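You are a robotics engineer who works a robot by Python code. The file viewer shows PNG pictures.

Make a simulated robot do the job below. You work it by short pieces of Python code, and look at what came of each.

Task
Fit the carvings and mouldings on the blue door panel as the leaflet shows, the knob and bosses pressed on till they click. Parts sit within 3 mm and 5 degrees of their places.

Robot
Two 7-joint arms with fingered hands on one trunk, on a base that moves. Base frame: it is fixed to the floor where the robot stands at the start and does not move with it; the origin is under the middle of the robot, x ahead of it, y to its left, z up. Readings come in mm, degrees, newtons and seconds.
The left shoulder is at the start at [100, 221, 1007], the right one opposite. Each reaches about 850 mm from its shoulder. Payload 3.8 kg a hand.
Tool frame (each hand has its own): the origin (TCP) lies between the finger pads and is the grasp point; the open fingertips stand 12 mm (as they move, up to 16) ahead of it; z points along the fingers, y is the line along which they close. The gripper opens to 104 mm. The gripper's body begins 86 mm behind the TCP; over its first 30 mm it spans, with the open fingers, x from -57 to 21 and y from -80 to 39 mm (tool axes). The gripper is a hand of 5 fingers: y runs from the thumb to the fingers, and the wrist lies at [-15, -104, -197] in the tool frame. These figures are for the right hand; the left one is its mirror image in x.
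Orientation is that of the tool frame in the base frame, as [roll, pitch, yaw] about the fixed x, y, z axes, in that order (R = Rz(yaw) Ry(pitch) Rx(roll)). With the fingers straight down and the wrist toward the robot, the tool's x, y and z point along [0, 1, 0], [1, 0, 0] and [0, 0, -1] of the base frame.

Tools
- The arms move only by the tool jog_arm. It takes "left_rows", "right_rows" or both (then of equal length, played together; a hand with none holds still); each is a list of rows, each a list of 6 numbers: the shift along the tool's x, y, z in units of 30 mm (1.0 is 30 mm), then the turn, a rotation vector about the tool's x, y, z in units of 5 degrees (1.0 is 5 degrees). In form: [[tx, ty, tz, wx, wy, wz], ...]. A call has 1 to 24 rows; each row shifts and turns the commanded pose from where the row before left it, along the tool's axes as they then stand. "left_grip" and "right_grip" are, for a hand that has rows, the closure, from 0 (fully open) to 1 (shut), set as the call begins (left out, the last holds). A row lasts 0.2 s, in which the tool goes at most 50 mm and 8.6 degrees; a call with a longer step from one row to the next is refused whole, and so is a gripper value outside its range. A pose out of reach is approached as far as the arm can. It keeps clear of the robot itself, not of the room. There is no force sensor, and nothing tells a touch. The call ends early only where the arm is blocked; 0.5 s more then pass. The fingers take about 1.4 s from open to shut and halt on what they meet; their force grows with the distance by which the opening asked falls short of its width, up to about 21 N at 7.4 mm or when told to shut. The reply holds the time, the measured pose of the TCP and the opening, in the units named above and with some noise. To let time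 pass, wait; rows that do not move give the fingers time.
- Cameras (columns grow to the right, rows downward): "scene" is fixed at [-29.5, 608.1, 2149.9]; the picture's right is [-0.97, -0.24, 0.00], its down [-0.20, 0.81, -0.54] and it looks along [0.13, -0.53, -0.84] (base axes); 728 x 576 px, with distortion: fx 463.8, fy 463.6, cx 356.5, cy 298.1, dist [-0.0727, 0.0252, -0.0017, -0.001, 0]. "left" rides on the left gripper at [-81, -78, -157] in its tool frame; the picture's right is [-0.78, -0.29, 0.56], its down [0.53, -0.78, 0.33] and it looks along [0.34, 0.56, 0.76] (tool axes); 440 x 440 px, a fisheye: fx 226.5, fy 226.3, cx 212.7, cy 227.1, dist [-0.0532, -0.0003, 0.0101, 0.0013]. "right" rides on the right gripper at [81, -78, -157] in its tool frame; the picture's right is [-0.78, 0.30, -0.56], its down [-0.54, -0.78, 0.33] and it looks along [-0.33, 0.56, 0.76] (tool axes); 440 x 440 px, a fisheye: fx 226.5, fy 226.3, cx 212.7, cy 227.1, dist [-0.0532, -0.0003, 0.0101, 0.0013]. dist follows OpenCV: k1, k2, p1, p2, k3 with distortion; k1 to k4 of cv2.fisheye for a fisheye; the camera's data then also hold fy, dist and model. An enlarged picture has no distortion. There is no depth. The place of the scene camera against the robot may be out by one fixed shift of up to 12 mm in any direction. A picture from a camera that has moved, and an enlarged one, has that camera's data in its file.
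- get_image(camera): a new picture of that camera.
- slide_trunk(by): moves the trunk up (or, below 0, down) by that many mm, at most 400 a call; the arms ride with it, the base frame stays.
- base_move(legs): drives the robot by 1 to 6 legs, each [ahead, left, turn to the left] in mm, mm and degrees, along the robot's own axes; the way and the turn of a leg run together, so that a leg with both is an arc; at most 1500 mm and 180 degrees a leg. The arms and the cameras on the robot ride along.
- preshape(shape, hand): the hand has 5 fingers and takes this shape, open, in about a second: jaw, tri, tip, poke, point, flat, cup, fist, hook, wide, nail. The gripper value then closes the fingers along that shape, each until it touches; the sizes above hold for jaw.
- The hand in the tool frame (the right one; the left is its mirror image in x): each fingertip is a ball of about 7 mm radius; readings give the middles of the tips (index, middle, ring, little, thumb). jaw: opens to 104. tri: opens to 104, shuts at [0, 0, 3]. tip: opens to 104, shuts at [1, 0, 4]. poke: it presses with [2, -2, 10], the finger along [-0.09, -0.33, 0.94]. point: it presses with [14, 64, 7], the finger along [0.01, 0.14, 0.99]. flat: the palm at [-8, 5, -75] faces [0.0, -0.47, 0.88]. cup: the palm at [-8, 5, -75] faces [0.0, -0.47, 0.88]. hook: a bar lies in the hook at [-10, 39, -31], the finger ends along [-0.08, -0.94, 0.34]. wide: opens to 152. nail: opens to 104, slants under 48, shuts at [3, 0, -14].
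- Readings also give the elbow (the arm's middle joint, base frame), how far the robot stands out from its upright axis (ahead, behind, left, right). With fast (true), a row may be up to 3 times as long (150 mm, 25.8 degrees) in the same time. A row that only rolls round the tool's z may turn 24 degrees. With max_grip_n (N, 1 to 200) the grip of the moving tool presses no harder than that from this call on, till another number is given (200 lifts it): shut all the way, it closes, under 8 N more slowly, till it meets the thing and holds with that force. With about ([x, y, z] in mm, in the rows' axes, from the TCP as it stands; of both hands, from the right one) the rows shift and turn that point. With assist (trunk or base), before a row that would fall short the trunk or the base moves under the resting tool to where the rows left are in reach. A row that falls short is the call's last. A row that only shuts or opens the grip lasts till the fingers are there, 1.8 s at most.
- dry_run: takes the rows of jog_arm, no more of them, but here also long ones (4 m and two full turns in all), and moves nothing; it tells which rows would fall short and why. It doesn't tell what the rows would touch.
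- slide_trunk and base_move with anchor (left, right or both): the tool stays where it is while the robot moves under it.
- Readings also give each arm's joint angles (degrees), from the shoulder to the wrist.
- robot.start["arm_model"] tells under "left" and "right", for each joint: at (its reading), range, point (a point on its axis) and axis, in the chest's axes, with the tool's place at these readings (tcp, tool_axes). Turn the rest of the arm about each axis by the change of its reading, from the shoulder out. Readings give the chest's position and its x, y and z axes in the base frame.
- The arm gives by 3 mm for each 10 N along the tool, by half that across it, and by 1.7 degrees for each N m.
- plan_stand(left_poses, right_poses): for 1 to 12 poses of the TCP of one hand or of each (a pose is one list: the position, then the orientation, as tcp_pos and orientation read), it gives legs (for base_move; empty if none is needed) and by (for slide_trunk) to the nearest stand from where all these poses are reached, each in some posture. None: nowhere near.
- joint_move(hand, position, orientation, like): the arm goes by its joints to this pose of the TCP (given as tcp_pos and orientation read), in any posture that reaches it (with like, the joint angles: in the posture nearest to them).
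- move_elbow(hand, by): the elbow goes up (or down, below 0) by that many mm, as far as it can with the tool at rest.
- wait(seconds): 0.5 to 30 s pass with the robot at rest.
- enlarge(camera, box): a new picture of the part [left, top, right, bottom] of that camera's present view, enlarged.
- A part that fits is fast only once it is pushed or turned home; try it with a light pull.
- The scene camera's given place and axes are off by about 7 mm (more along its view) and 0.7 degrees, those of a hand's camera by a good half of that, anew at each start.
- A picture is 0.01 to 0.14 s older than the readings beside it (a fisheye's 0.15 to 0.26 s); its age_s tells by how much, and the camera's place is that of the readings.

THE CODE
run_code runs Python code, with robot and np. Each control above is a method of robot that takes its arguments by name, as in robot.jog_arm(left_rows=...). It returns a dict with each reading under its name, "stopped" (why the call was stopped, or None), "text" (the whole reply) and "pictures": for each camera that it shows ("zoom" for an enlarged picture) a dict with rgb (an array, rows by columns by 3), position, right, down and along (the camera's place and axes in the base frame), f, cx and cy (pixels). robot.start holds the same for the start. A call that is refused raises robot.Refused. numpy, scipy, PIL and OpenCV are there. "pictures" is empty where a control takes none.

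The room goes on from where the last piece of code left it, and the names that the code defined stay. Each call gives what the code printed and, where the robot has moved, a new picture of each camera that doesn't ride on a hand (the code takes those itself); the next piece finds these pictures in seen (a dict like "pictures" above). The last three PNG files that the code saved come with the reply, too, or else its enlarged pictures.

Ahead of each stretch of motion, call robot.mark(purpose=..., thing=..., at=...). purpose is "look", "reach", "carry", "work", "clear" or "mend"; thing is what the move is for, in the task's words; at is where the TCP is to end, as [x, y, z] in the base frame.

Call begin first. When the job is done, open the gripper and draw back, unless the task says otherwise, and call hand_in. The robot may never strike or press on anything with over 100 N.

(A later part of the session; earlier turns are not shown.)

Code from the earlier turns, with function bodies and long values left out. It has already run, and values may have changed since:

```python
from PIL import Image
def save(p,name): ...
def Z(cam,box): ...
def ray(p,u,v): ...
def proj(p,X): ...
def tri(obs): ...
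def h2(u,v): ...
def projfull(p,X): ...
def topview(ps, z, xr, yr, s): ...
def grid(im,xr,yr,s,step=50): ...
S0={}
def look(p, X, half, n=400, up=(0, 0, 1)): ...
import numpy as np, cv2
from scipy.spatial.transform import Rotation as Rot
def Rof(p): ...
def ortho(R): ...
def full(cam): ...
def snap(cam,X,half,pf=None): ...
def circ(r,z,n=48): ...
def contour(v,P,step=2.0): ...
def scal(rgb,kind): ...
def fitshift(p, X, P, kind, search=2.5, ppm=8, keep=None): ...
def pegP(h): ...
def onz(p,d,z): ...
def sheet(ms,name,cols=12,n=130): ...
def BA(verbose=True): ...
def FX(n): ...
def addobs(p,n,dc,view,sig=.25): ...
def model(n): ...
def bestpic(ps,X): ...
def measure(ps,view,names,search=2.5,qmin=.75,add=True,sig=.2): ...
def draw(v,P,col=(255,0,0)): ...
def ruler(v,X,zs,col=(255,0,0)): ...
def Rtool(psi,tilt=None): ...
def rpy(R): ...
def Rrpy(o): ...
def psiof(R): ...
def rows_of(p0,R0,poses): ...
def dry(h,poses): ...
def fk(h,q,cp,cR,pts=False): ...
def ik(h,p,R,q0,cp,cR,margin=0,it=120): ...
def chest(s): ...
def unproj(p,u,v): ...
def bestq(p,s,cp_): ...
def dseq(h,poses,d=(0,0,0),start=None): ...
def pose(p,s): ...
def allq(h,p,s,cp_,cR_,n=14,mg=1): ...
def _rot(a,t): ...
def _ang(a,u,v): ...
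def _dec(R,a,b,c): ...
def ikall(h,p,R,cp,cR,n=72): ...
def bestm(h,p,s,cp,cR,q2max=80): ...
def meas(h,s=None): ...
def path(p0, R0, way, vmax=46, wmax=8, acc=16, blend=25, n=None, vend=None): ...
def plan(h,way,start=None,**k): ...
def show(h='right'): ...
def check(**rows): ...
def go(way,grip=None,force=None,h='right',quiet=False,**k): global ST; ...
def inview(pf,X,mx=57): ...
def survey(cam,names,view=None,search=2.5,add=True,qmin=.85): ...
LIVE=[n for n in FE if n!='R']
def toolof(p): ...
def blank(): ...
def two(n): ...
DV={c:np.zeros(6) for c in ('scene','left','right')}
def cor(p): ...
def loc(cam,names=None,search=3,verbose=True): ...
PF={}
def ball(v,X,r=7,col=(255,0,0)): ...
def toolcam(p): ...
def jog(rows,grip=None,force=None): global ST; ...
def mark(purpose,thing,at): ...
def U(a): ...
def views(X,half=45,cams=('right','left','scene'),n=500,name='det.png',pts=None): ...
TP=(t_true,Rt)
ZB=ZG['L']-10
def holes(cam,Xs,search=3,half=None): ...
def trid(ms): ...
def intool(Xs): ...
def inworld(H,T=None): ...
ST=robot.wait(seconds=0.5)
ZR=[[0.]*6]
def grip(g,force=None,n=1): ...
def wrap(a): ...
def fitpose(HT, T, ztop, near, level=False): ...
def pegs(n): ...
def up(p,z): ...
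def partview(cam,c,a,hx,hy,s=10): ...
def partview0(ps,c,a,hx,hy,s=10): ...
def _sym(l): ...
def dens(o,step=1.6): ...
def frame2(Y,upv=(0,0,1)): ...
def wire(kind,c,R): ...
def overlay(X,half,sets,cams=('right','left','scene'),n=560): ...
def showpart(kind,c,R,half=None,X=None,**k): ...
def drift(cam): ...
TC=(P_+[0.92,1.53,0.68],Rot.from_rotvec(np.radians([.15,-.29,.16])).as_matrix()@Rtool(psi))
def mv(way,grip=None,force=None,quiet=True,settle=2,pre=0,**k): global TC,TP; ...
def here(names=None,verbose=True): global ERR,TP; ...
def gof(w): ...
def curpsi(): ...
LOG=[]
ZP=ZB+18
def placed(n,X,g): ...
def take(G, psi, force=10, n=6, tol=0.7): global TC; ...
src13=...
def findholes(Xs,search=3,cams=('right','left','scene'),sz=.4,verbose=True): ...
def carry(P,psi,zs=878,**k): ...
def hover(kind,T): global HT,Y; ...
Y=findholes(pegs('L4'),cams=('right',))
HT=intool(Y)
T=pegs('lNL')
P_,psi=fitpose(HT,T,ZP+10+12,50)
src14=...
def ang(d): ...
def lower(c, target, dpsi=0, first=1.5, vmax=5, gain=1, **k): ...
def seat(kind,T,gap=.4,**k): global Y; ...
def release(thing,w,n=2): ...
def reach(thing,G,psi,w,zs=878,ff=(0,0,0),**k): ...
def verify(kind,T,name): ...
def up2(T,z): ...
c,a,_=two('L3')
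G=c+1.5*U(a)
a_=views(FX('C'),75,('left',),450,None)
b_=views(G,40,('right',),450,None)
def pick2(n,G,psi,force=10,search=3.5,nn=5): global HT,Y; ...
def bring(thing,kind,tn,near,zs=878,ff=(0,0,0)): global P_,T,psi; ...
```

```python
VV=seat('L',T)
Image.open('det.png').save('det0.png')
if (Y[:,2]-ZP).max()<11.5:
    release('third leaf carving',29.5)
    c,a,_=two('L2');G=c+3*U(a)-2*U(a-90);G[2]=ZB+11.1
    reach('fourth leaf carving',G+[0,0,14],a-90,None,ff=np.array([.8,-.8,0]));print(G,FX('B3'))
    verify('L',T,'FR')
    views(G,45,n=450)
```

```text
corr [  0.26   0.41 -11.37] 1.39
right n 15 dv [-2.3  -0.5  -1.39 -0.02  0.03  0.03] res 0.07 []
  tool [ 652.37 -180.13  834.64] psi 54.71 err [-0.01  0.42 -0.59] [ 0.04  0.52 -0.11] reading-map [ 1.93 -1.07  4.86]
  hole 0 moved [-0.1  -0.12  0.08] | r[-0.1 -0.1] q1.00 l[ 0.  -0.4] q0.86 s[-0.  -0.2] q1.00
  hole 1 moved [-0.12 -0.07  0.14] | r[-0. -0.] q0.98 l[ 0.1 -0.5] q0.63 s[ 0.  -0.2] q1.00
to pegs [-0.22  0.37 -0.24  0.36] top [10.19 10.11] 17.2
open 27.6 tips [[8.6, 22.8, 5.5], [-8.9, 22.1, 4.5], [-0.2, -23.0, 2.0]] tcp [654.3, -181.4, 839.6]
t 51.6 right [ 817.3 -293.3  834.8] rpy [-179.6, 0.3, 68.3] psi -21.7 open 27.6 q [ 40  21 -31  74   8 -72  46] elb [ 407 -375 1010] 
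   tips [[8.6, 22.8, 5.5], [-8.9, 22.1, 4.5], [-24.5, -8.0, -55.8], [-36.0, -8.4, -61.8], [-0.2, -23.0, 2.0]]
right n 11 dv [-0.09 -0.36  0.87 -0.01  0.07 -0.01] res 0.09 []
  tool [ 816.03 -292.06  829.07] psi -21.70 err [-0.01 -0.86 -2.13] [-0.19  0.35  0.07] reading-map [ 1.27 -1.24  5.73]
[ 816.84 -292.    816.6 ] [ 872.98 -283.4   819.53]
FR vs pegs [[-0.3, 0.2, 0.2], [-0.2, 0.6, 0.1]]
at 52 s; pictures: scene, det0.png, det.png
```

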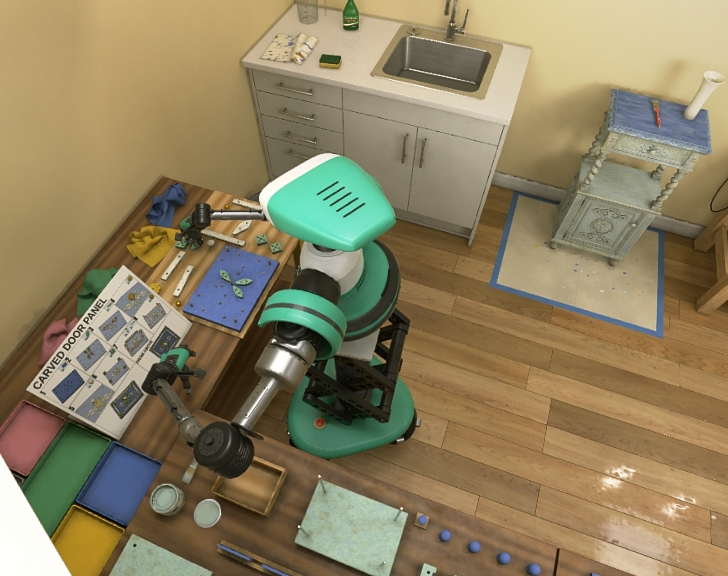

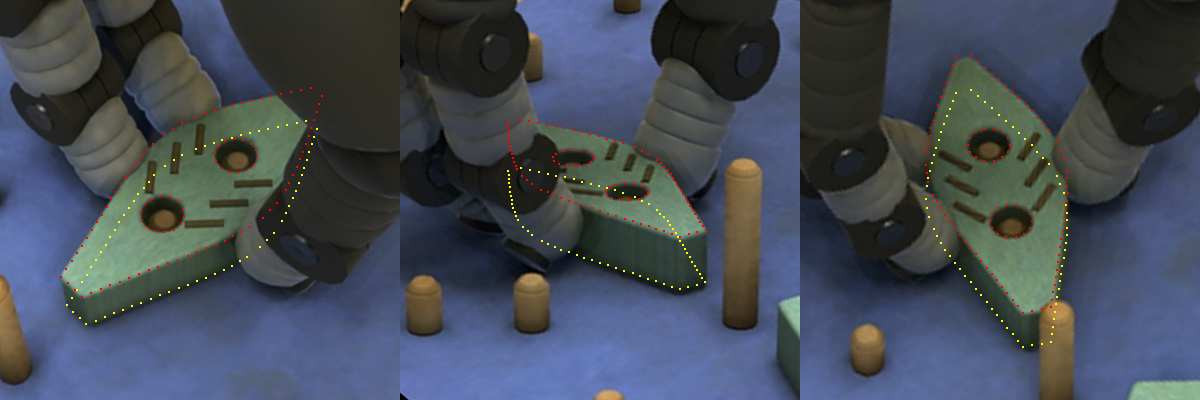

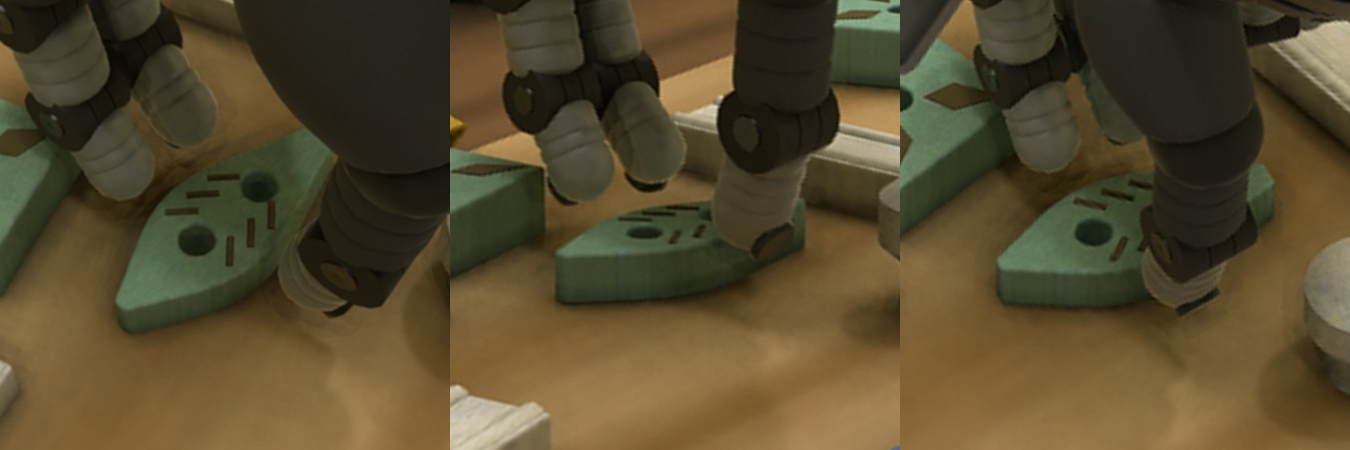

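```python
G=G+[-.4,0,.1]
lower(TP[0],G,settle=1)
here()
if pick2('L2',G,a-90) and 16<ST['right_opening']<25:
    VV=bring('fourth leaf carving','L','lFL',-66)
else: views(G,40)
```

```text
corr [  0.41   0.06 -12.37] 0.00
right n 10 dv [ 1.55 -0.29 -0.1   0.05  0.1  -0.11] res 0.04 []
  tool [ 817.22 -293.09  819.12] psi -21.69 err [ 0.78 -1.95  0.29] [-0.21  0.28  0.08] reading-map [0.48 0.59 2.98]
corr [-0.78  1.09 -2.42] 0 open 17.7 tips [[7.9, 16.5, 4.1], [-8.9, 15.8, 4.3], [-0.1, -17.9, 3.1]]
  hole 0 moved [-2.62  1.63 -0.  ] | r[-2.6  1.6] q0.69
  hole 1 moved [-2.71  1.94  0.  ] | r[-2.7  1.9] q0.86
HT [-12.6   -0.11   1.48   5.67  -0.26   1.43] len 18.27
[ 658.25 -134.62  846.95] -66.59185320434722
t 57.1 right [ 660.2 -136.4  852. ] rpy [179.8, 0.5, 23.7] psi -66.3 open 17.2 q [  26   -7  -34   89  -33 -115   87] elb [ 350 -233  961] 
   tips [[7.9, 16.5, 4.1], [-9.3, 16.7, 4.6], [-25.1, -4.1, -66.1], [-36.8, -5.9, -70.5], [-1.7, -18.5, 2.9]]
right n 20 dv [ 1.56 -2.41  0.58  0.01 -0.1  -0.06] res 0.15 []
  tool [ 658.48 -135.89  846.97] psi -66.36 err [ 0.23 -1.27  0.02] [-0.53  0.26  0.23] reading-map [ 1.72 -0.51  5.03]
  hole 0 moved [-0.17 -0.01 -0.  ] | r[-0.1 -0.5] q0.69 l[ 0.3 -0.9] q0.64 s[-0.2 -0. ] q0.96
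  hole 1 moved [-0.07 -0.06  0.  ] | r[-0.1 -0.1] q0.93
to pegs [-0.05 -1.39  0.27 -1.26] top [22.09 22.  ] HT [-12.76  -0.17   1.48   5.59  -0.24   1.43]
at 57 s; pictures: scene, det.png
```

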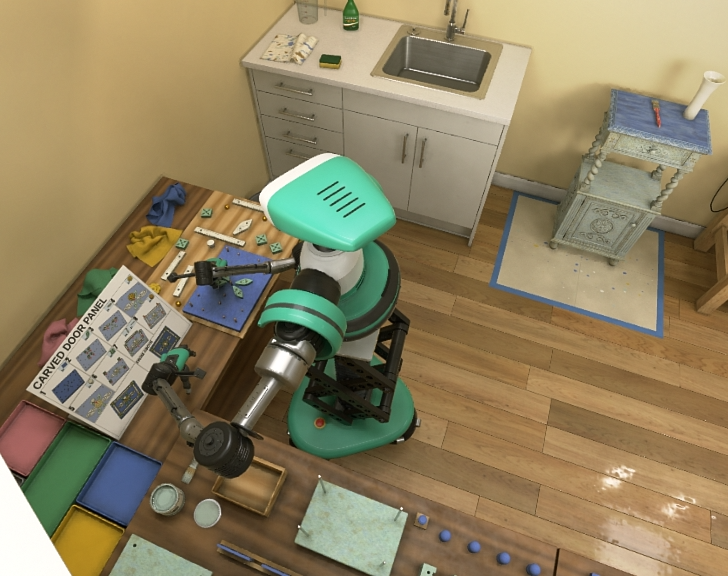

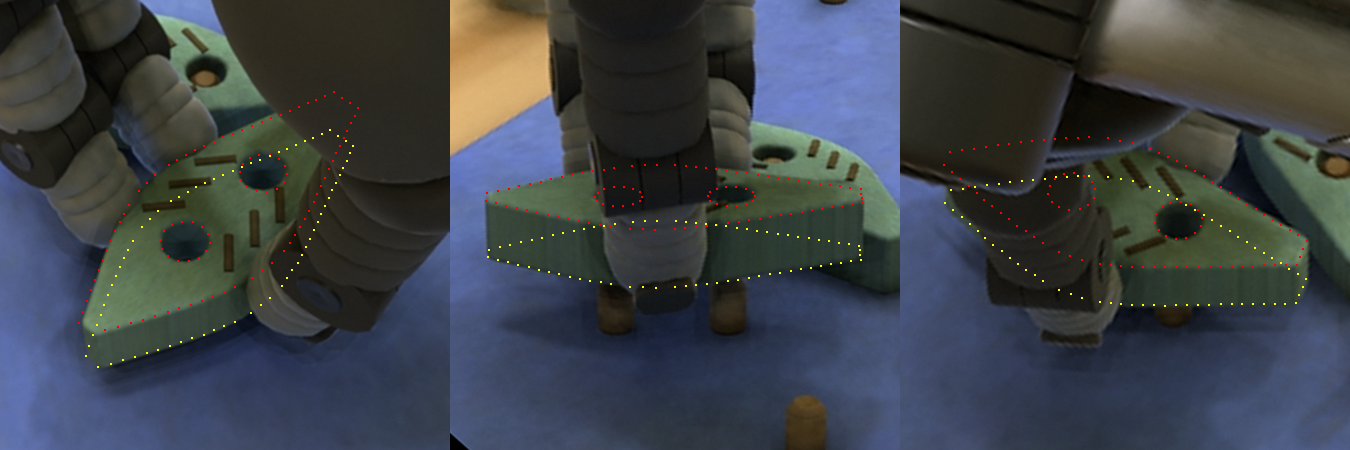

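```python
VV=seat('L',T,gap=.8)
for c in ('scene','left'):drift(c)
def tryway(way,show_=True):
    rows=rows_of(*TC,[(np.array(p,float),Rtool(s)) for p,s in way]);t=robot.dry_run(right_rows=rows)['text'].split('\n')[0];print(t[:260])
cA,aA,_=two('SA');cB,aB,_=two('SB')
tryway([(up(TC[0],878),-66),(up(cB,875),-89),(up(cB,816),-89),(up(cB,878),-89),([622,-87,878],-6),([622,-87,835],-6),([622,-87,878],-6),(up(cA,875),-26),(up(cA,816),-26),(up(cA,878),-26),([608,-217,878],-6),([608,-217,835],-6)])
tryway([(up(TC[0],878),-66),(up(cA,875),-26),(up(cA,816),-26),(up(cA,878),-26),([608,-217,878],-6),([608,-217,835],-6),([608,-217,878],-6),(up(cB,875),-89),(up(cB,816),-89),(up(cB,878),-89),([622,-87,878],-6),([622,-87,835],-6)])
cp,cR=chest(ST);print(cp);print(bestm('right',up(cB,816),-89,cp,cR))
```

```text
corr [ -0.11   1.33 -11.24] 0.05
right n 20 dv [ 1.94 -2.55  0.74  0.09  0.01  0.01] res 0.14 []
  tool [ 658.32 -134.04  835.57] psi -66.38 err [ 0.18 -0.76 -0.14] [-0.55  0.26  0.15] reading-map [ 0.58 -0.06  4.43]
  hole 0 moved [ 0.27 -0.13 -0.13] | r[ 0.3 -0.1] q0.80 s[0.  0.3] q0.95
  hole 1 moved [ 0.05 -0.07 -0.  ] | r[ 0.1 -0.1] q0.97
to pegs [0.06 0.32 0.16 0.5 ] top [10.56 10.59] 18.1
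scene peg 7 [-0.08  0.11] [0.02 0.07]
scene hole 13 [-0.19  0.04] [0.25 0.09]
left peg 8 [ 0.32 -0.54] [0.26 0.15]
left hole 11 [ 0.69 -1.21] [0.42 0.27]
every row is in reach
every row is in reach
[ 180.4  -64.8 1223.7]
(np.float64(23.151239377832894), array([  89.47,   72.29, -123.68,  118.98,   46.39,  -89.11,  148.85]), array([ 330.5 , -556.54, 1195.77]))
at 58 s; pictures: scene, det.png
```

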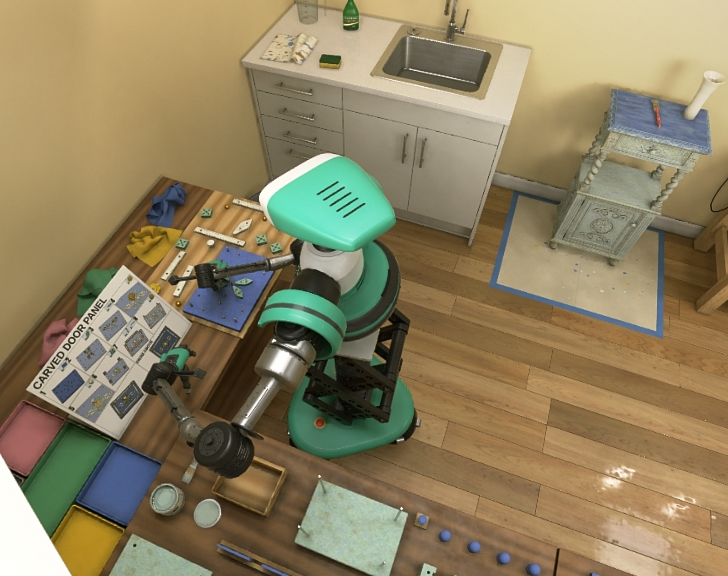

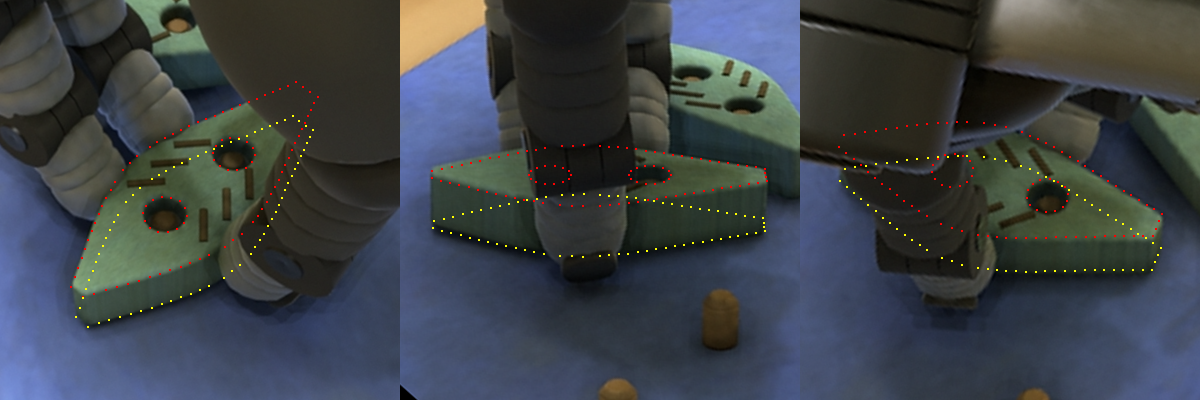

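```python
mark('clear','fourth leaf carving',up(TC[0],878))
new=(TC[0]-1.0*U(curpsi()),TC[1]);jog(ZR+rows_of(*TC,[new]),gof(29));TC=new;print(ST['right_opening'],ST['right_fingertips'])
G=cB+1*U(aB);G[2]=ZB+11.2
mark('reach','first scroll carving',G)
ff=np.array([.8,-1.2,-.5])
mv([(up(TC[0],850),curpsi())],settle=0,acc=10)
mv([(up(TC[0],880),curpsi()),(up(G-ff,874),aB-90),(G-ff+[0,0,.6],aB-90)],grip=gof(52),vend=6,quiet=False)
here();PF['left'],_=loc('left')
verify('L',T,'FL')
a_=views(FX('C'),75,('left',),450,None);b_=views(G,55,('right',),450,None)
Image.fromarray(np.hstack([v['rgb'] for v in a_+b_])).save('det.png')
```

```text
27.6 [[8.8, 21.9, 4.3], [-9.0, 21.9, 3.4], [-25.1, -8.3, -56.8], [-36.9, -8.1, -62.1], [0.0, -23.3, 2.3]]
t 64.2 right [ 534.8 -456.5  822.5] rpy [180.0, 0.3, 1.2] psi -88.8 open 49.2 q [  -5    4   10  120  -32 -102   70] elb [ 204 -309  928] 
   tips [[8.4, 33.4, 3.8], [-9.1, 32.8, 4.4], [-25.0, -7.0, -55.7], [-36.9, -8.1, -62.1], [0.5, -34.5, 3.5]]
right n 8 dv [ 2.03 -1.32  0.51  0.01  0.05 -0.06] res 0.09 []
  tool [ 532.44 -456.51  818.18] psi -88.65 err [ 0.56 -0.03  0.38] [-0.21  0.23  0.27] reading-map [2.36 0.01 4.32]
left n 26 dv [ 0.23  0.77 -0.42  0.02 -0.04 -0.02] res 0.11 []
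FL vs pegs [[0.0, 0.5, 0.0], [0.0, 0.9, 0.3]]
at 64 s; pictures: scene, det.png
```

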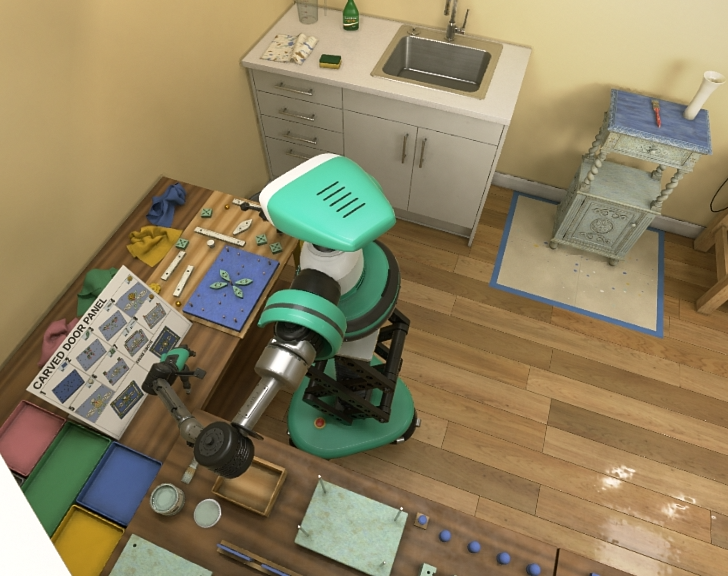

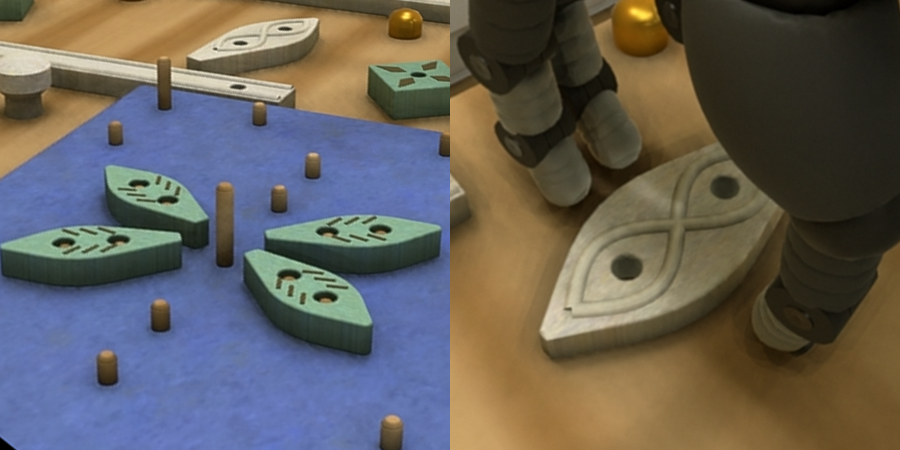

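```python
if pick2('SB',G,aB-90) and 29<ST['right_opening']<39:
    VV=bring('first scroll carving','S','sL',-6,ff=np.array([0,-.3,0]))
else: views(G,55)
```

```text
corr [ 0.    0.   -1.48] 0 open 30.9 tips [[8.8, 21.8, 4.1], [-8.2, 20.8, 4.2], [0.3, -24.0, 2.4]]
  hole 0 moved [-0.27  3.39  0.  ] | r[-0.3  3.4] q0.70
  hole 1 moved [-0.05  3.74  0.  ] | r[-0.1  3.7] q0.90
HT [-18.23  -1.09   0.97  16.09  -1.27   0.84] len 34.32
[622.93 -87.99 846.41] -6.525817360632033
t 69.6 right [625.  -86.3 848.2] rpy [-179.8, 0.2, 83.6] psi -6.4 open 30.2 q [ 21  14 -46 112  -8 -91  53] elb [ 323 -333  950] 
   tips [[8.1, 22.1, 3.8], [-9.1, 20.4, 3.7], [-23.8, -4.3, -65.4], [-36.6, -5.5, -69.8], [1.3, -24.4, 3.0]]
right n 13 dv [ 0.08  0.19 -1.12  0.11 -0.02 -0.12] res 0.08 []
  tool [624.07 -85.33 843.47] psi -6.22 err [ 1.14  2.36 -2.94] [-0.15  0.16  0.3 ] reading-map [ 0.93 -0.97  4.73]
  hole 0 moved [-0.86  0.92  0.06] | r[-0.9  0.9] q0.86 l[-0.7  0.8] q1.00
  hole 1 moved [ 0.32  0.4  -0.  ] | r[0.3 0.4] q0.82 l[ 0.6 -0.3] q0.68
to pegs [0.35 3.41 1.38 3.21] top [19.11 19.09] HT [-17.41  -2.05   0.91  16.52  -1.     0.84]
at 70 s; pictures: scene, det.png
```

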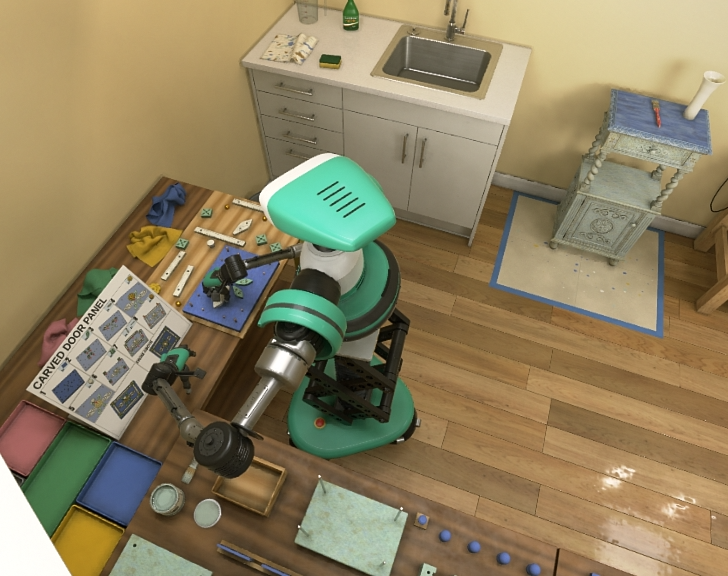

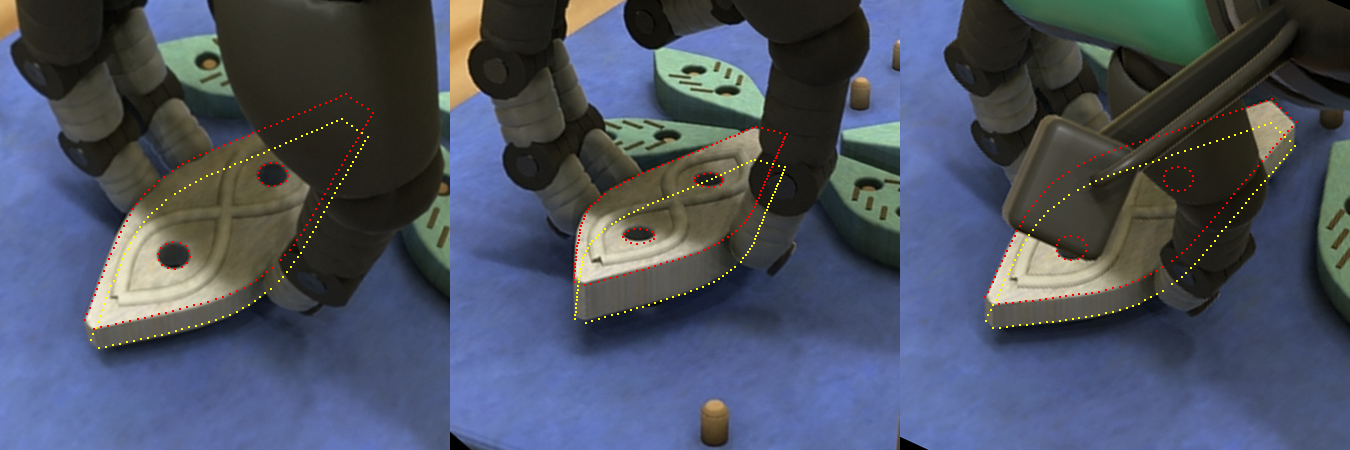

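```python
def align(T,h=20.5):
    Yy=np.array(Y);c=Yy.mean(0);dpsi=wrap(ang(T[1]-T[0])-ang(Yy[1]-Yy[0]))
    Rz=Rot.from_euler('z',dpsi,degrees=True).as_matrix();d=up(T.mean(0),ZP+h)-c;off=TP[0]-c
    print('align',d,dpsi);mv([(TC[0]+d+Rz@off-off,Rz@TC[1])],vmax=5,wmax=2,acc=3,quiet=False)
align(T)
VV=hover('S',T)
for l_ in LOG[-8:]:print(*l_)
```

```text
align [-0.87 -3.31  1.4 ] 1.7616295598085117
t 70.7 right [624.8 -90.1 849.6] rpy [-179.8, 0.3, 85.2] psi -4.8 open 31.0 q [ 21  15 -46 112  -7 -90  51] elb [ 322 -340  952] 
   tips [[8.1, 22.1, 3.8], [-9.1, 20.4, 3.7], [-23.8, -4.3, -65.4], [-36.6, -5.5, -69.8], [-0.3, -24.2, 3.6]]
right n 14 dv [-0.62 -0.79 -1.58 -0.01  0.09  0.03] res 0.07 []
  tool [623.97 -89.65 845.  ] psi -4.63 err [ 1.91  1.3  -2.81] [-0.29  0.12  0.14] reading-map [ 0.83 -0.45  4.6 ]
  hole 0 moved [ 0.58 -0.53  0.32] | r[ 0.6 -0.7] q0.83 l[ 1.  -1.3] q1.00
  hole 1 moved [-0.35 -0.05  0.39] | r[-0.2 -0.2] q0.89 l[ 0.1 -0.9] q0.85
to pegs [ 1.31 -1.54  0.47 -1.15] top [20.99 20.96] HT [-17.89  -1.43   0.6   16.44  -1.35   0.45]
52.7 [ 816.45 -291.14  818.83] -21.770404082288195 [ 0.78 -1.95  0.29] [-0.21  0.28  0.08] [0.48 0.59 2.98]
54.2 [ 815.66 -290.05  816.42] -21.770404082288195 [ 0.71 -0.54  0.53] [-0.17  0.01  0.14] [1.43 0.79 4.35]
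57.1 [ 658.25 -134.62  846.95] -66.59185320434722 [ 0.23 -1.27  0.02] [-0.53  0.26  0.23] [ 1.72 -0.51  5.03]
58.4 [ 658.13 -133.29  835.71] -66.53928373854549 [ 0.18 -0.76 -0.14] [-0.55  0.26  0.15] [ 0.58 -0.06  4.43]
64.2 [ 531.88 -456.48  817.8 ] -88.91448911392973 [ 0.56 -0.03  0.38] [-0.21  0.23  0.27] [2.36 0.01 4.32]
65.9 [ 531.88 -456.48  816.33] -88.91448911392973 [0.74 1.19 0.04] [-0.18  0.22  0.28] [1.58 0.19 4.53]
69.6 [622.93 -87.69 846.41] -6.525817360632033 [ 1.14  2.36 -2.94] [-0.15  0.16  0.3 ] [ 0.93 -0.97  4.73]
70.7 [622.06 -90.96 847.81] -4.764187800823522 [ 1.91  1.3  -2.81] [-0.29  0.12  0.14] [ 0.83 -0.45  4.6 ]
at 71 s; pictures: scene, det.png
```

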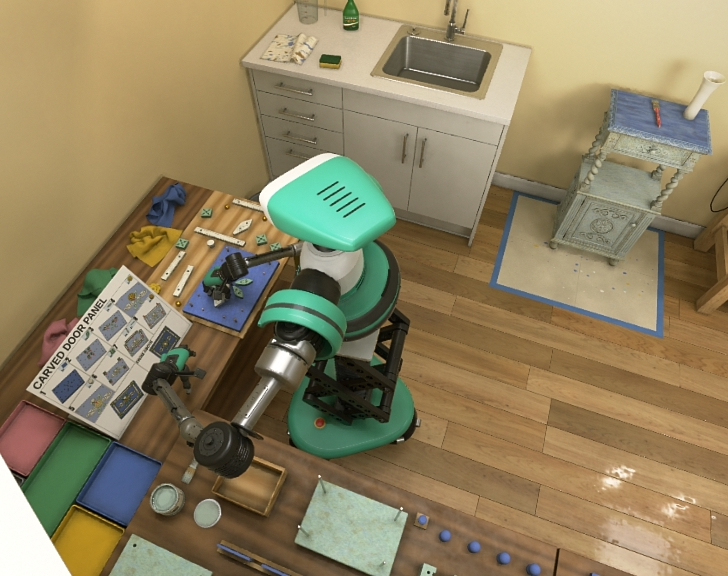

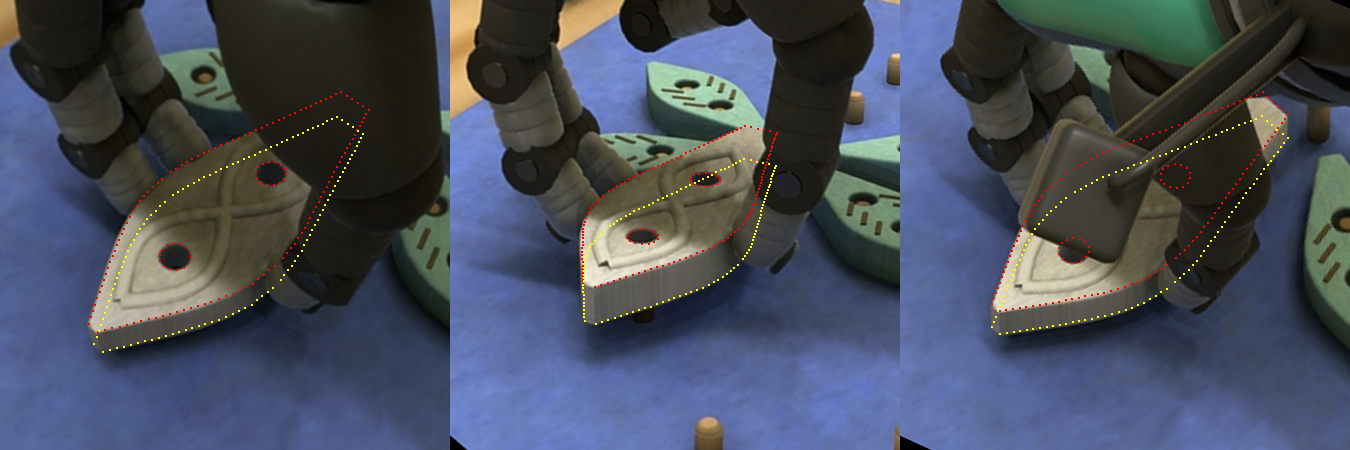

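```python
VV=seat('S',T,first=.5,gain=.85)
```

```text
corr [ -0.76   1.14 -10.58] -1.47
right n 13 dv [-0.12 -0.29 -1.7   0.09 -0.03  0.02] res 0.10 []
  tool [622.89 -87.49 834.77] psi -5.91 err [ 1.58  2.36 -2.46] [-0.27  0.13  0.32] reading-map [ 1.51 -0.11  3.83]
  hole 0 moved [0.08 0.09 0.31] | r[ 0.2 -0.1] q0.83 l[ 0.4 -0.6] q1.00
  hole 1 moved [-0.22 -0.19  0.  ] | r[-0.2 -0.2] q0.92 l[ 0.  -0.6] q0.75
to pegs [-0.08  0.78 -0.45  0.82] top [11.08 10.74] 30.7
at 72 s; pictures: scene, det.png
```

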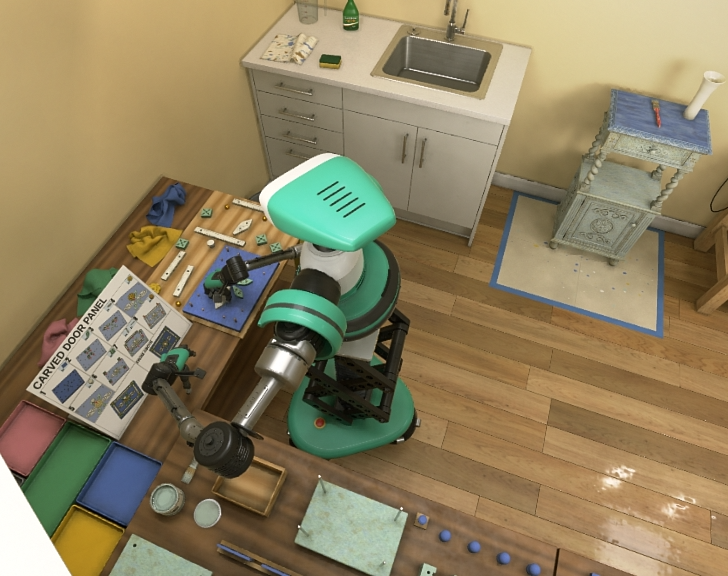

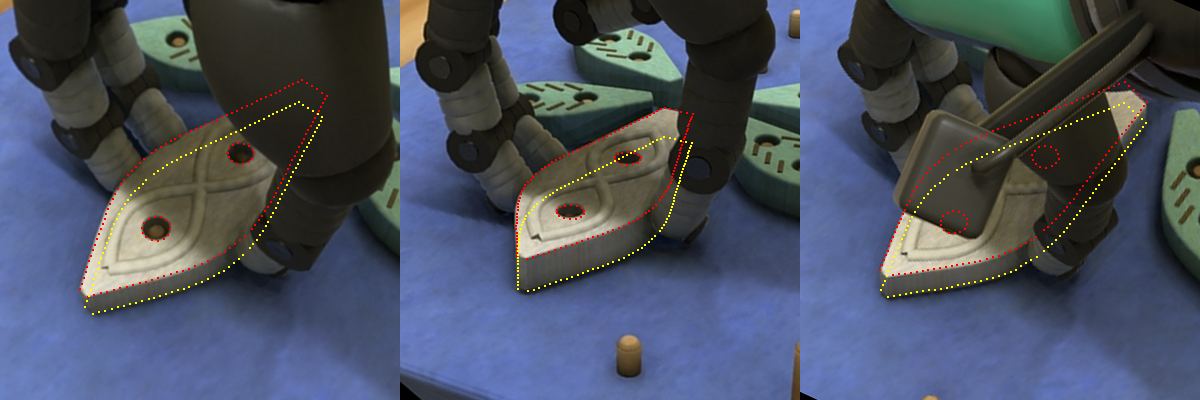

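```python
release('first scroll carving',50)
G=cA+1*U(aA);G[2]=ZB+11.2
reach('second scroll carving',G,aA+90,None,ff=np.array([1.2,.5,-2.2]))
PF['left'],_=loc('left',verbose=False);verify('S',T,'left scroll')
a_=views(FX('C')+[0,20,0],85,('left',),450,None);b_=views(G,55,('right',),450,None)
Image.fromarray(np.hstack([v['rgb'] for v in a_+b_])).save('det.png')
```

```text
open 50.6 tips [[9.5, 31.5, 4.1], [-8.8, 32.3, 3.4], [-0.3, -34.4, 2.2]] tcp [624.5, -87.4, 838.7]
t 76.9 right [ 683.4 -420.9  821.6] rpy [-179.8, 0.3, 64.2] psi -25.8 open 50.9 q [  8  38  -9 105  14 -72  44] elb [ 266 -464  986] 
   tips [[9.5, 31.5, 4.1], [-9.4, 33.3, 4.0], [-24.7, -6.8, -55.8], [-36.9, -8.3, -62.1], [-0.3, -34.4, 2.2]]
right n 11 dv [0.66 0.81 1.01 0.04 0.09 0.07] res 0.16 []
  tool [ 681.18 -421.79  816.69] psi -25.81 err [ 1.17  0.92 -2.81] [-0.09  0.14  0.34] reading-map [2.22 0.89 4.91]
left scroll vs pegs [[0.1, 0.6, -0.0], [-0.7, 1.0, 0.3]]
at 77 s; pictures: scene, det.png
```

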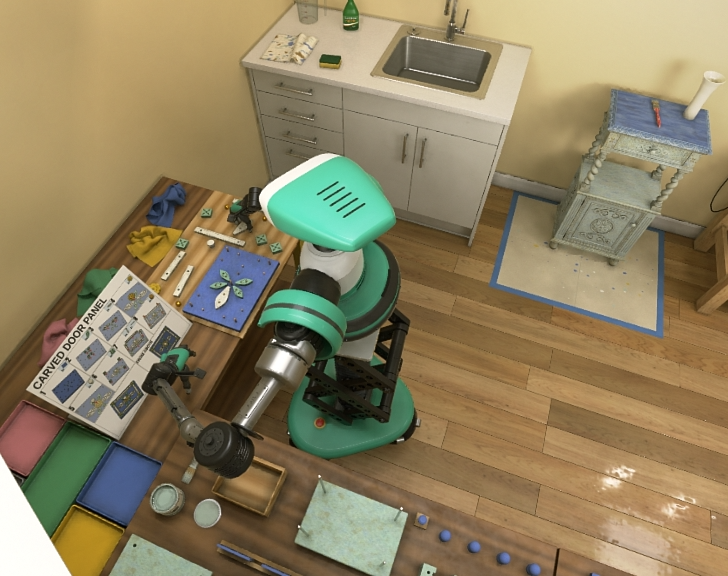

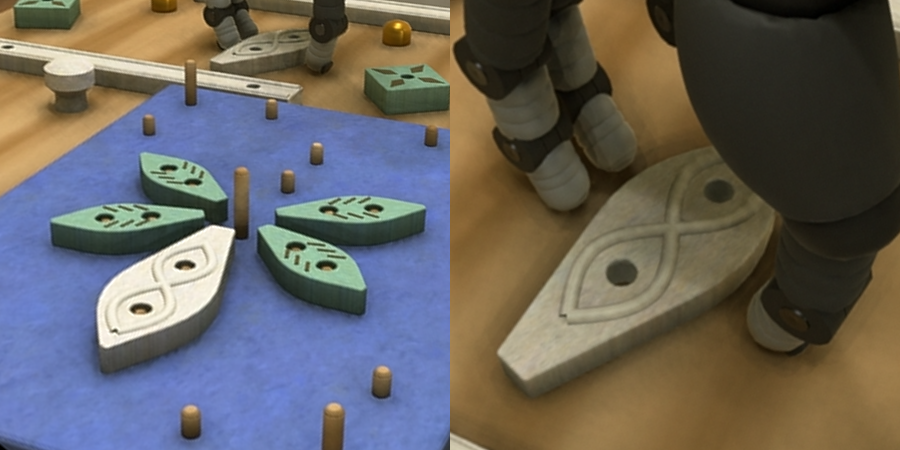

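```python
drift('scene')
if pick2('SA',G,aA+90,nn=6) and 29<ST['right_opening']<39:
    VV=bring('second scroll carving','S','sR',-6,ff=np.array([1.4,1.6,-2.8-.7]))
else: views(G,55)
```

```text
scene peg 9 [-0.12  0.17] [0.04 0.06]
scene hole 11 [-0.27  0.07] [0.28 0.09]
corr [0. 0. 0.] 0 open 30.9 tips [[7.6, 22.4, 4.4], [-9.3, 22.4, 4.2], [0.1, -23.8, 3.1]]
  hole 0 moved [-0.73 -0.04 -0.  ] | r[-0.7 -0. ] q1.00
  hole 1 moved [-0.94 -0.24 -0.  ] | r[-0.9 -0.2] q0.67
HT [ 17.09  -0.17   1.19 -17.25  -0.49   1.24] len 34.34
[ 607.98 -218.36  846.72] -5.665270915845042
t 81.6 right [ 609.9 -216.7  854.1] rpy [-179.8, 0.1, 84.5] psi -5.5 open 30.8 q [  8  32 -29 126   4 -84  45] elb [ 264 -429  967] 
   tips [[7.6, 22.4, 4.4], [-9.3, 22.4, 4.2], [-24.8, -5.1, -65.2], [-36.5, -5.5, -70.3], [0.1, -23.8, 3.1]]
right n 17 dv [-0.08 -0.03 -1.05  0.09 -0.05 -0.03] res 0.11 []
  tool [ 607.82 -218.18  848.57] psi -5.43 err [ 1.24  1.78 -1.65] [-0.04 -0.06  0.24] reading-map [2.08 1.48 5.53]
  hole 0 moved [-0.18  0.4   0.38] | r[-0.1  0.1] q1.00 l[ 0.3 -1. ] q1.00 s[0.1 1. ] q1.00
  hole 1 moved [ 0.43 -2.12 -0.  ] | r[ 0.  -0.1] q0.76 l[ 0.4 -2.1] q0.91
to pegs [-0.39  0.73  0.33 -2.09] top [24.24 23.84] HT [ 17.47  -0.39   0.81 -19.32   0.14   1.24]
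at 82 s; pictures: scene, det.png
```

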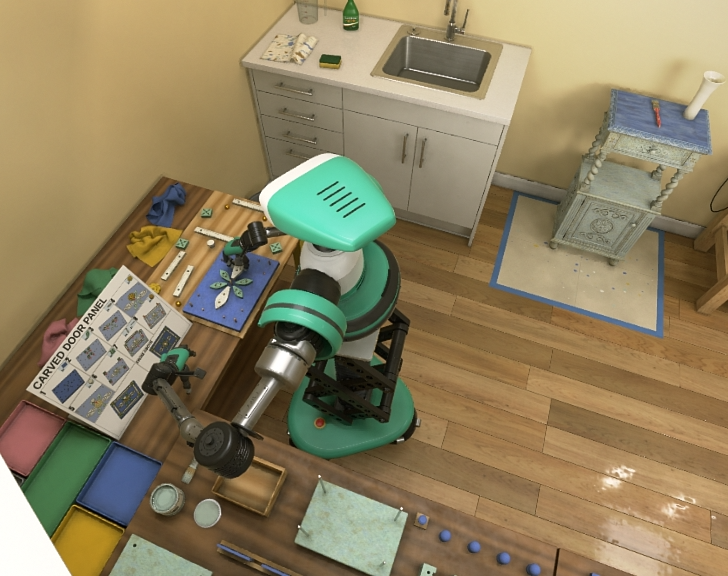

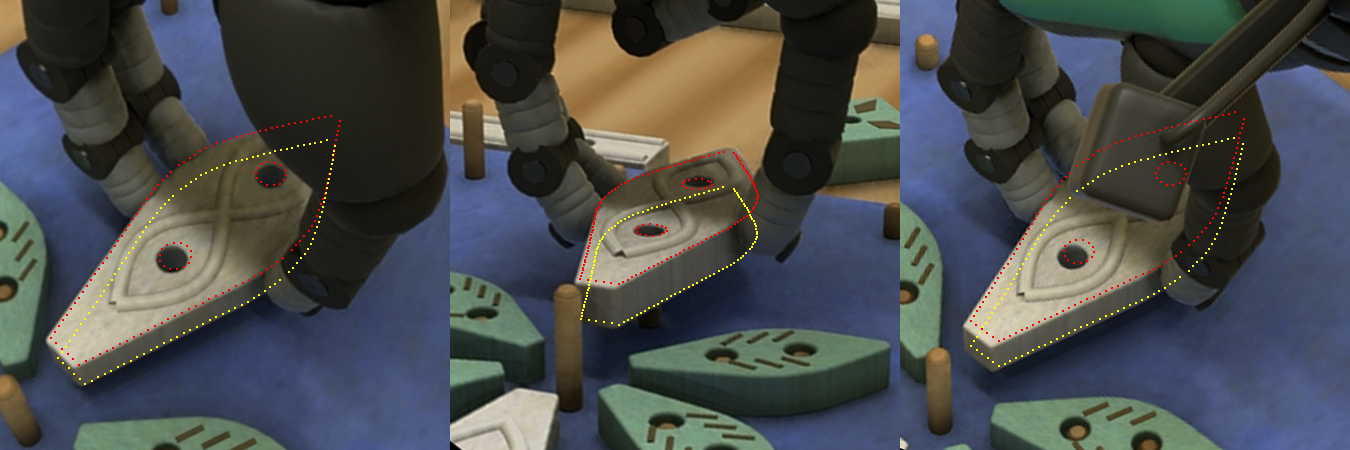

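```python
exec(src13.replace("m['q']>.78","m['q']>.66").replace("vend=5,**k","vend=5,settle=3,**k"))
HT=np.array([[17.09,-0.17,1.19],[-17.25,-0.49,1.24]])
ST=robot.wait(seconds=.5)
VV=hover('S',T)
```

```text
right n 17 dv [-0.75 -0.4  -0.66  0.11 -0.04  0.  ] res 0.11 []
  tool [ 608.39 -217.58  848.14] psi -5.45 err [ 1.8   2.38 -2.07] [-0.01 -0.11  0.22] reading-map [1.61 0.88 6.06]
  hole 0 moved [-0.15  0.17  0.2 ] | r[-0.1  0.1] q1.00 l[ 0.1 -0.5] q1.00 s[-0.1  0.2] q1.00
  hole 1 moved [-0.23  0.27  0.69] | r[ 0.  -0.2] q0.80 l[ 0.3 -1.9] q0.96
to pegs [0.22 1.09 0.22 0.9 ] top [23.65 24.09] HT [ 17.25  -0.33   0.99 -17.01  -0.75   0.55]
at 82 s; pictures: scene, det.png
```

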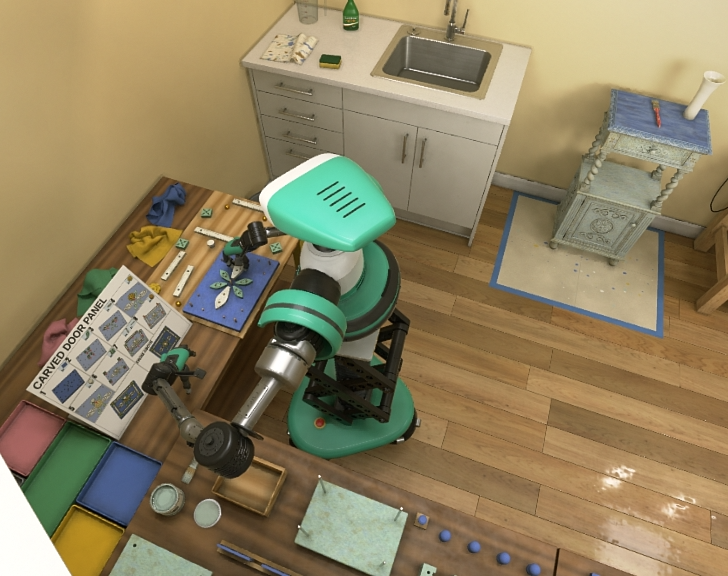

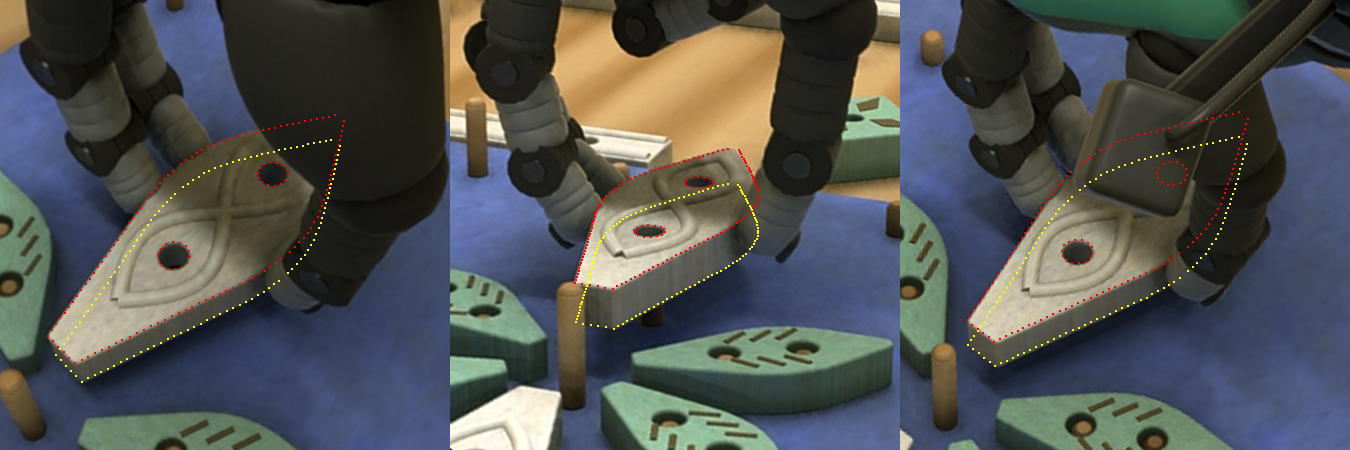

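```python
VV=seat('S',T,gain=.85)
Image.open('det.png').save('det0.png')
# rosette: hole from the first pictures
for c in DV: DV[c]=DV[c]*(c=='scene')
obs=[]
for c in ('left','right','scene'):
    p=bestpic([cor(q) for q in S0[c]],np.array([878,-72,818.]))
    m=fitshift(p,np.array([880.,-72,817]),circ(3.75,0),'hole',6)
    print(c,m and (m['q'],m['dr'],onz(p,m['d'],817)))
PF['left'],_=loc('left');PF['right'],_=loc('right')
a_=views([874,-72,812],36,('left','right','scene'),500,None)
b_=[look(bestpic([cor(q) for q in S0[c]],np.array([878,-72,818.])),[874,-72,812],36,500) for c in ('left',)]
RV=a_+b_
Image.fromarray(np.hstack([v['rgb'] for v in RV])).save('det.png')
```

```text
corr [ -0.19  -0.85 -13.47] -0.04
right n 13 dv [-2.01 -0.02 -1.47  0.03 -0.02 -0.02] res 0.10 []
  tool [ 607.99 -219.29  834.31] psi -5.45 err [ 1.6   1.52 -2.44] [-0.03 -0.15  0.26] reading-map [0.61 0.19 4.89]
  hole 0 moved [-0.1   0.09  0.23] | r[-0.  -0.1] q1.00 l[ 0.2 -0.7] q0.97 s[-0.1  0.3] q1.00
  hole 1 moved [-0.15  0.16 -0.01] | r[-0.2  0.2] q0.88 l[-0.1  0.1] q0.96
to pegs [-0.27 -0.52 -0.32 -0.65] top [10.04 10.26] 30.9
left (np.float64(0.8831168831168831), np.float64(-0.3865520418048875), array([882.11, -71.63, 817.  ]))
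right (np.float64(0.8513513513513513), np.float64(-0.3403210348222733), array([879.41, -75.54, 817.  ]))
scene (np.float64(0.5903614457831325), np.float64(-0.48547618535711745), array([881.77, -70.48, 817.  ]))
left n 17 dv [ 0.18  0.86 -0.33  0.01 -0.03 -0.04] res 0.15 []
right n 13 dv [-2.01 -0.01 -1.47  0.03 -0.02 -0.02] res 0.10 []
at 83 s; pictures: scene, det0.png, det.png
```

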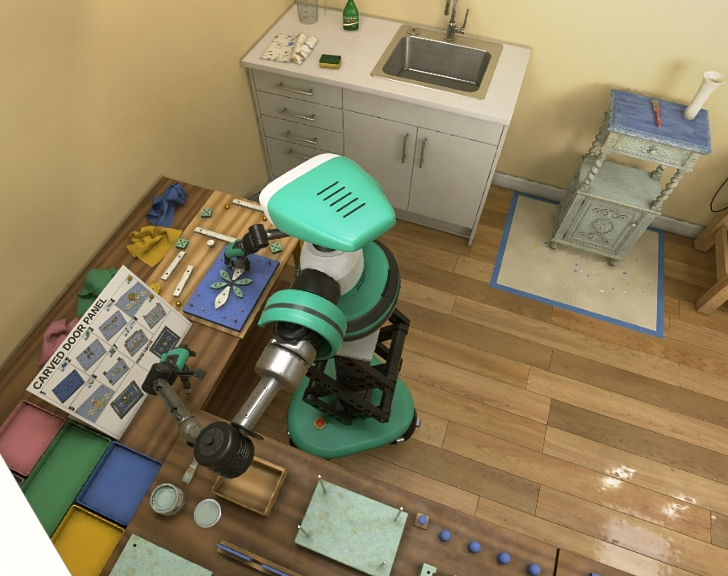

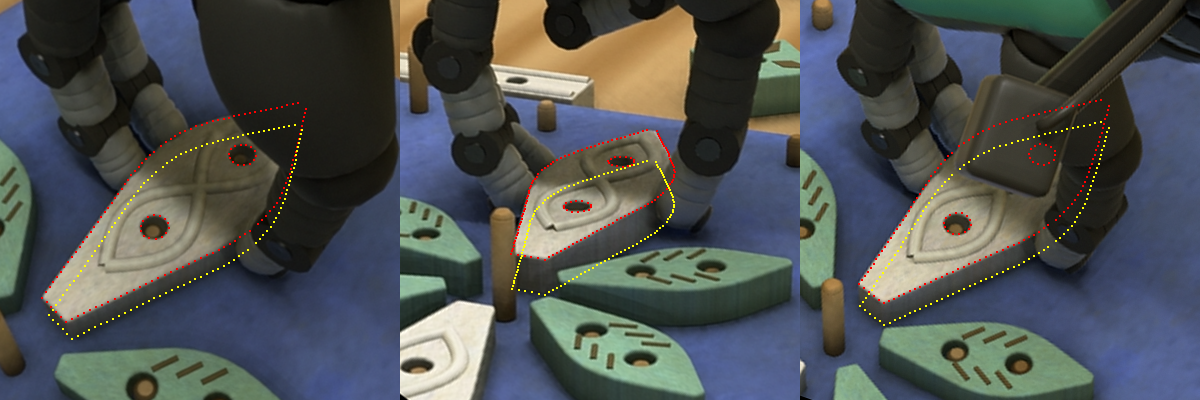

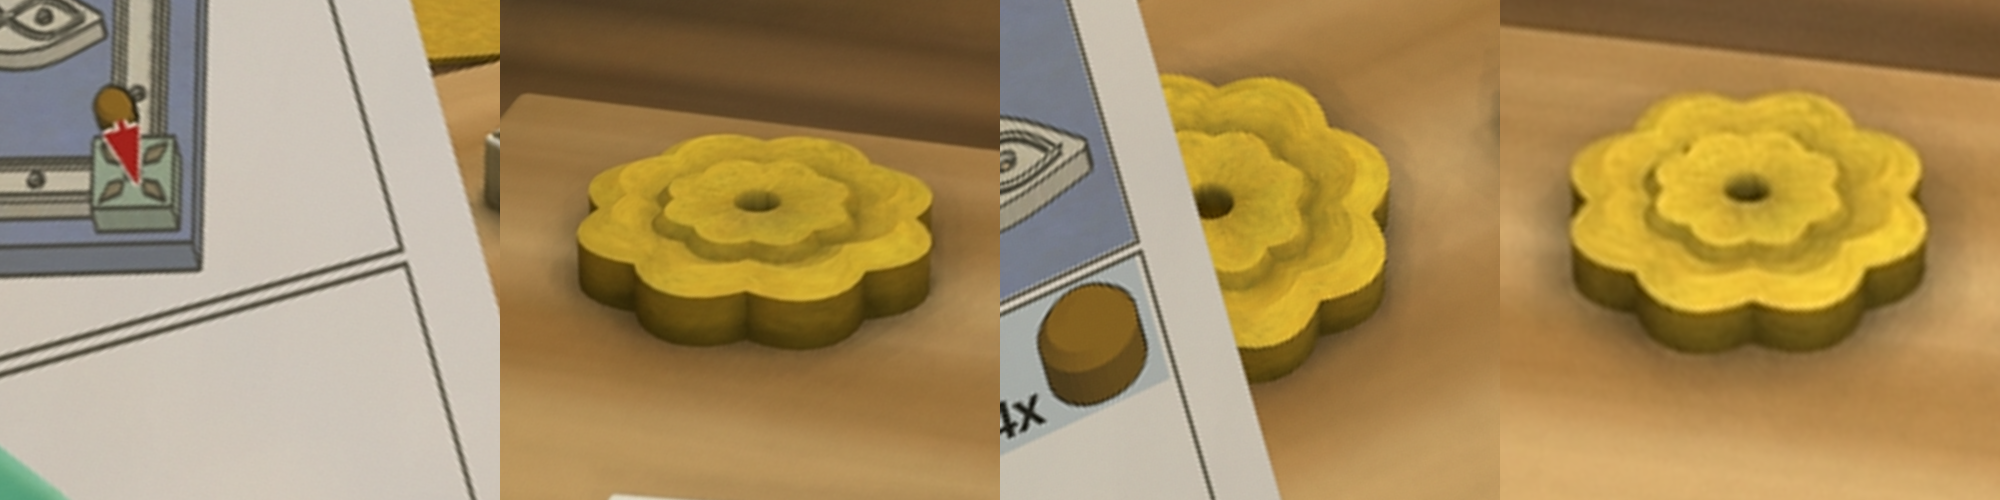

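```python
Xh,e=tri([(RV[1],259,201),(RV[2],213,203)]);print(Xh,e)
Xh2,e=tri([(RV[3],247,187),(RV[2],213,203)]);print(Xh2,e)
print('near notch bottom',onz(RV[1],ray(RV[1],247,341),ZB))
def roundview(p,c,half,s=8):
    x=np.arange(half,-half,-1/s);G=np.asarray(c,float)+x[:,None,None]*U(0)+x[None,:,None]*U(90);uv=proj(p,G).astype(np.float32)
    return cv2.remap(p['rgb'],uv[...,0],uv[...,1],cv2.INTER_CUBIC)
cR_=np.array([879.5,-71.5,ZB+8]);ims=[]
for v in RV[1:]:
    im=roundview(v,cR_,35)
    for r in (22.5,26.3):cv2.circle(im,(280,280),int(r*8),(255,0,0),1)
    for a in range(0,360,15):cv2.line(im,(int(280-215*np.sin(np.radians(a))),int(280-215*np.cos(np.radians(a)))),(int(280-(260 if a%45==0 else 235)*np.sin(np.radians(a))),int(280-(260 if a%45==0 else 235)*np.cos(np.radians(a)))),(255,0,0),1)
    ims.append(im)
Image.fromarray(np.hstack(ims)).save('det.png')
```

```text
[882.25 -71.73 815.33] [0.4, 0.4]
[881.09 -70.82 817.29] [0.5, 0.5]
near notch bottom [859.15 -74.16 805.5 ]
at 83 s; pictures: det.png
```

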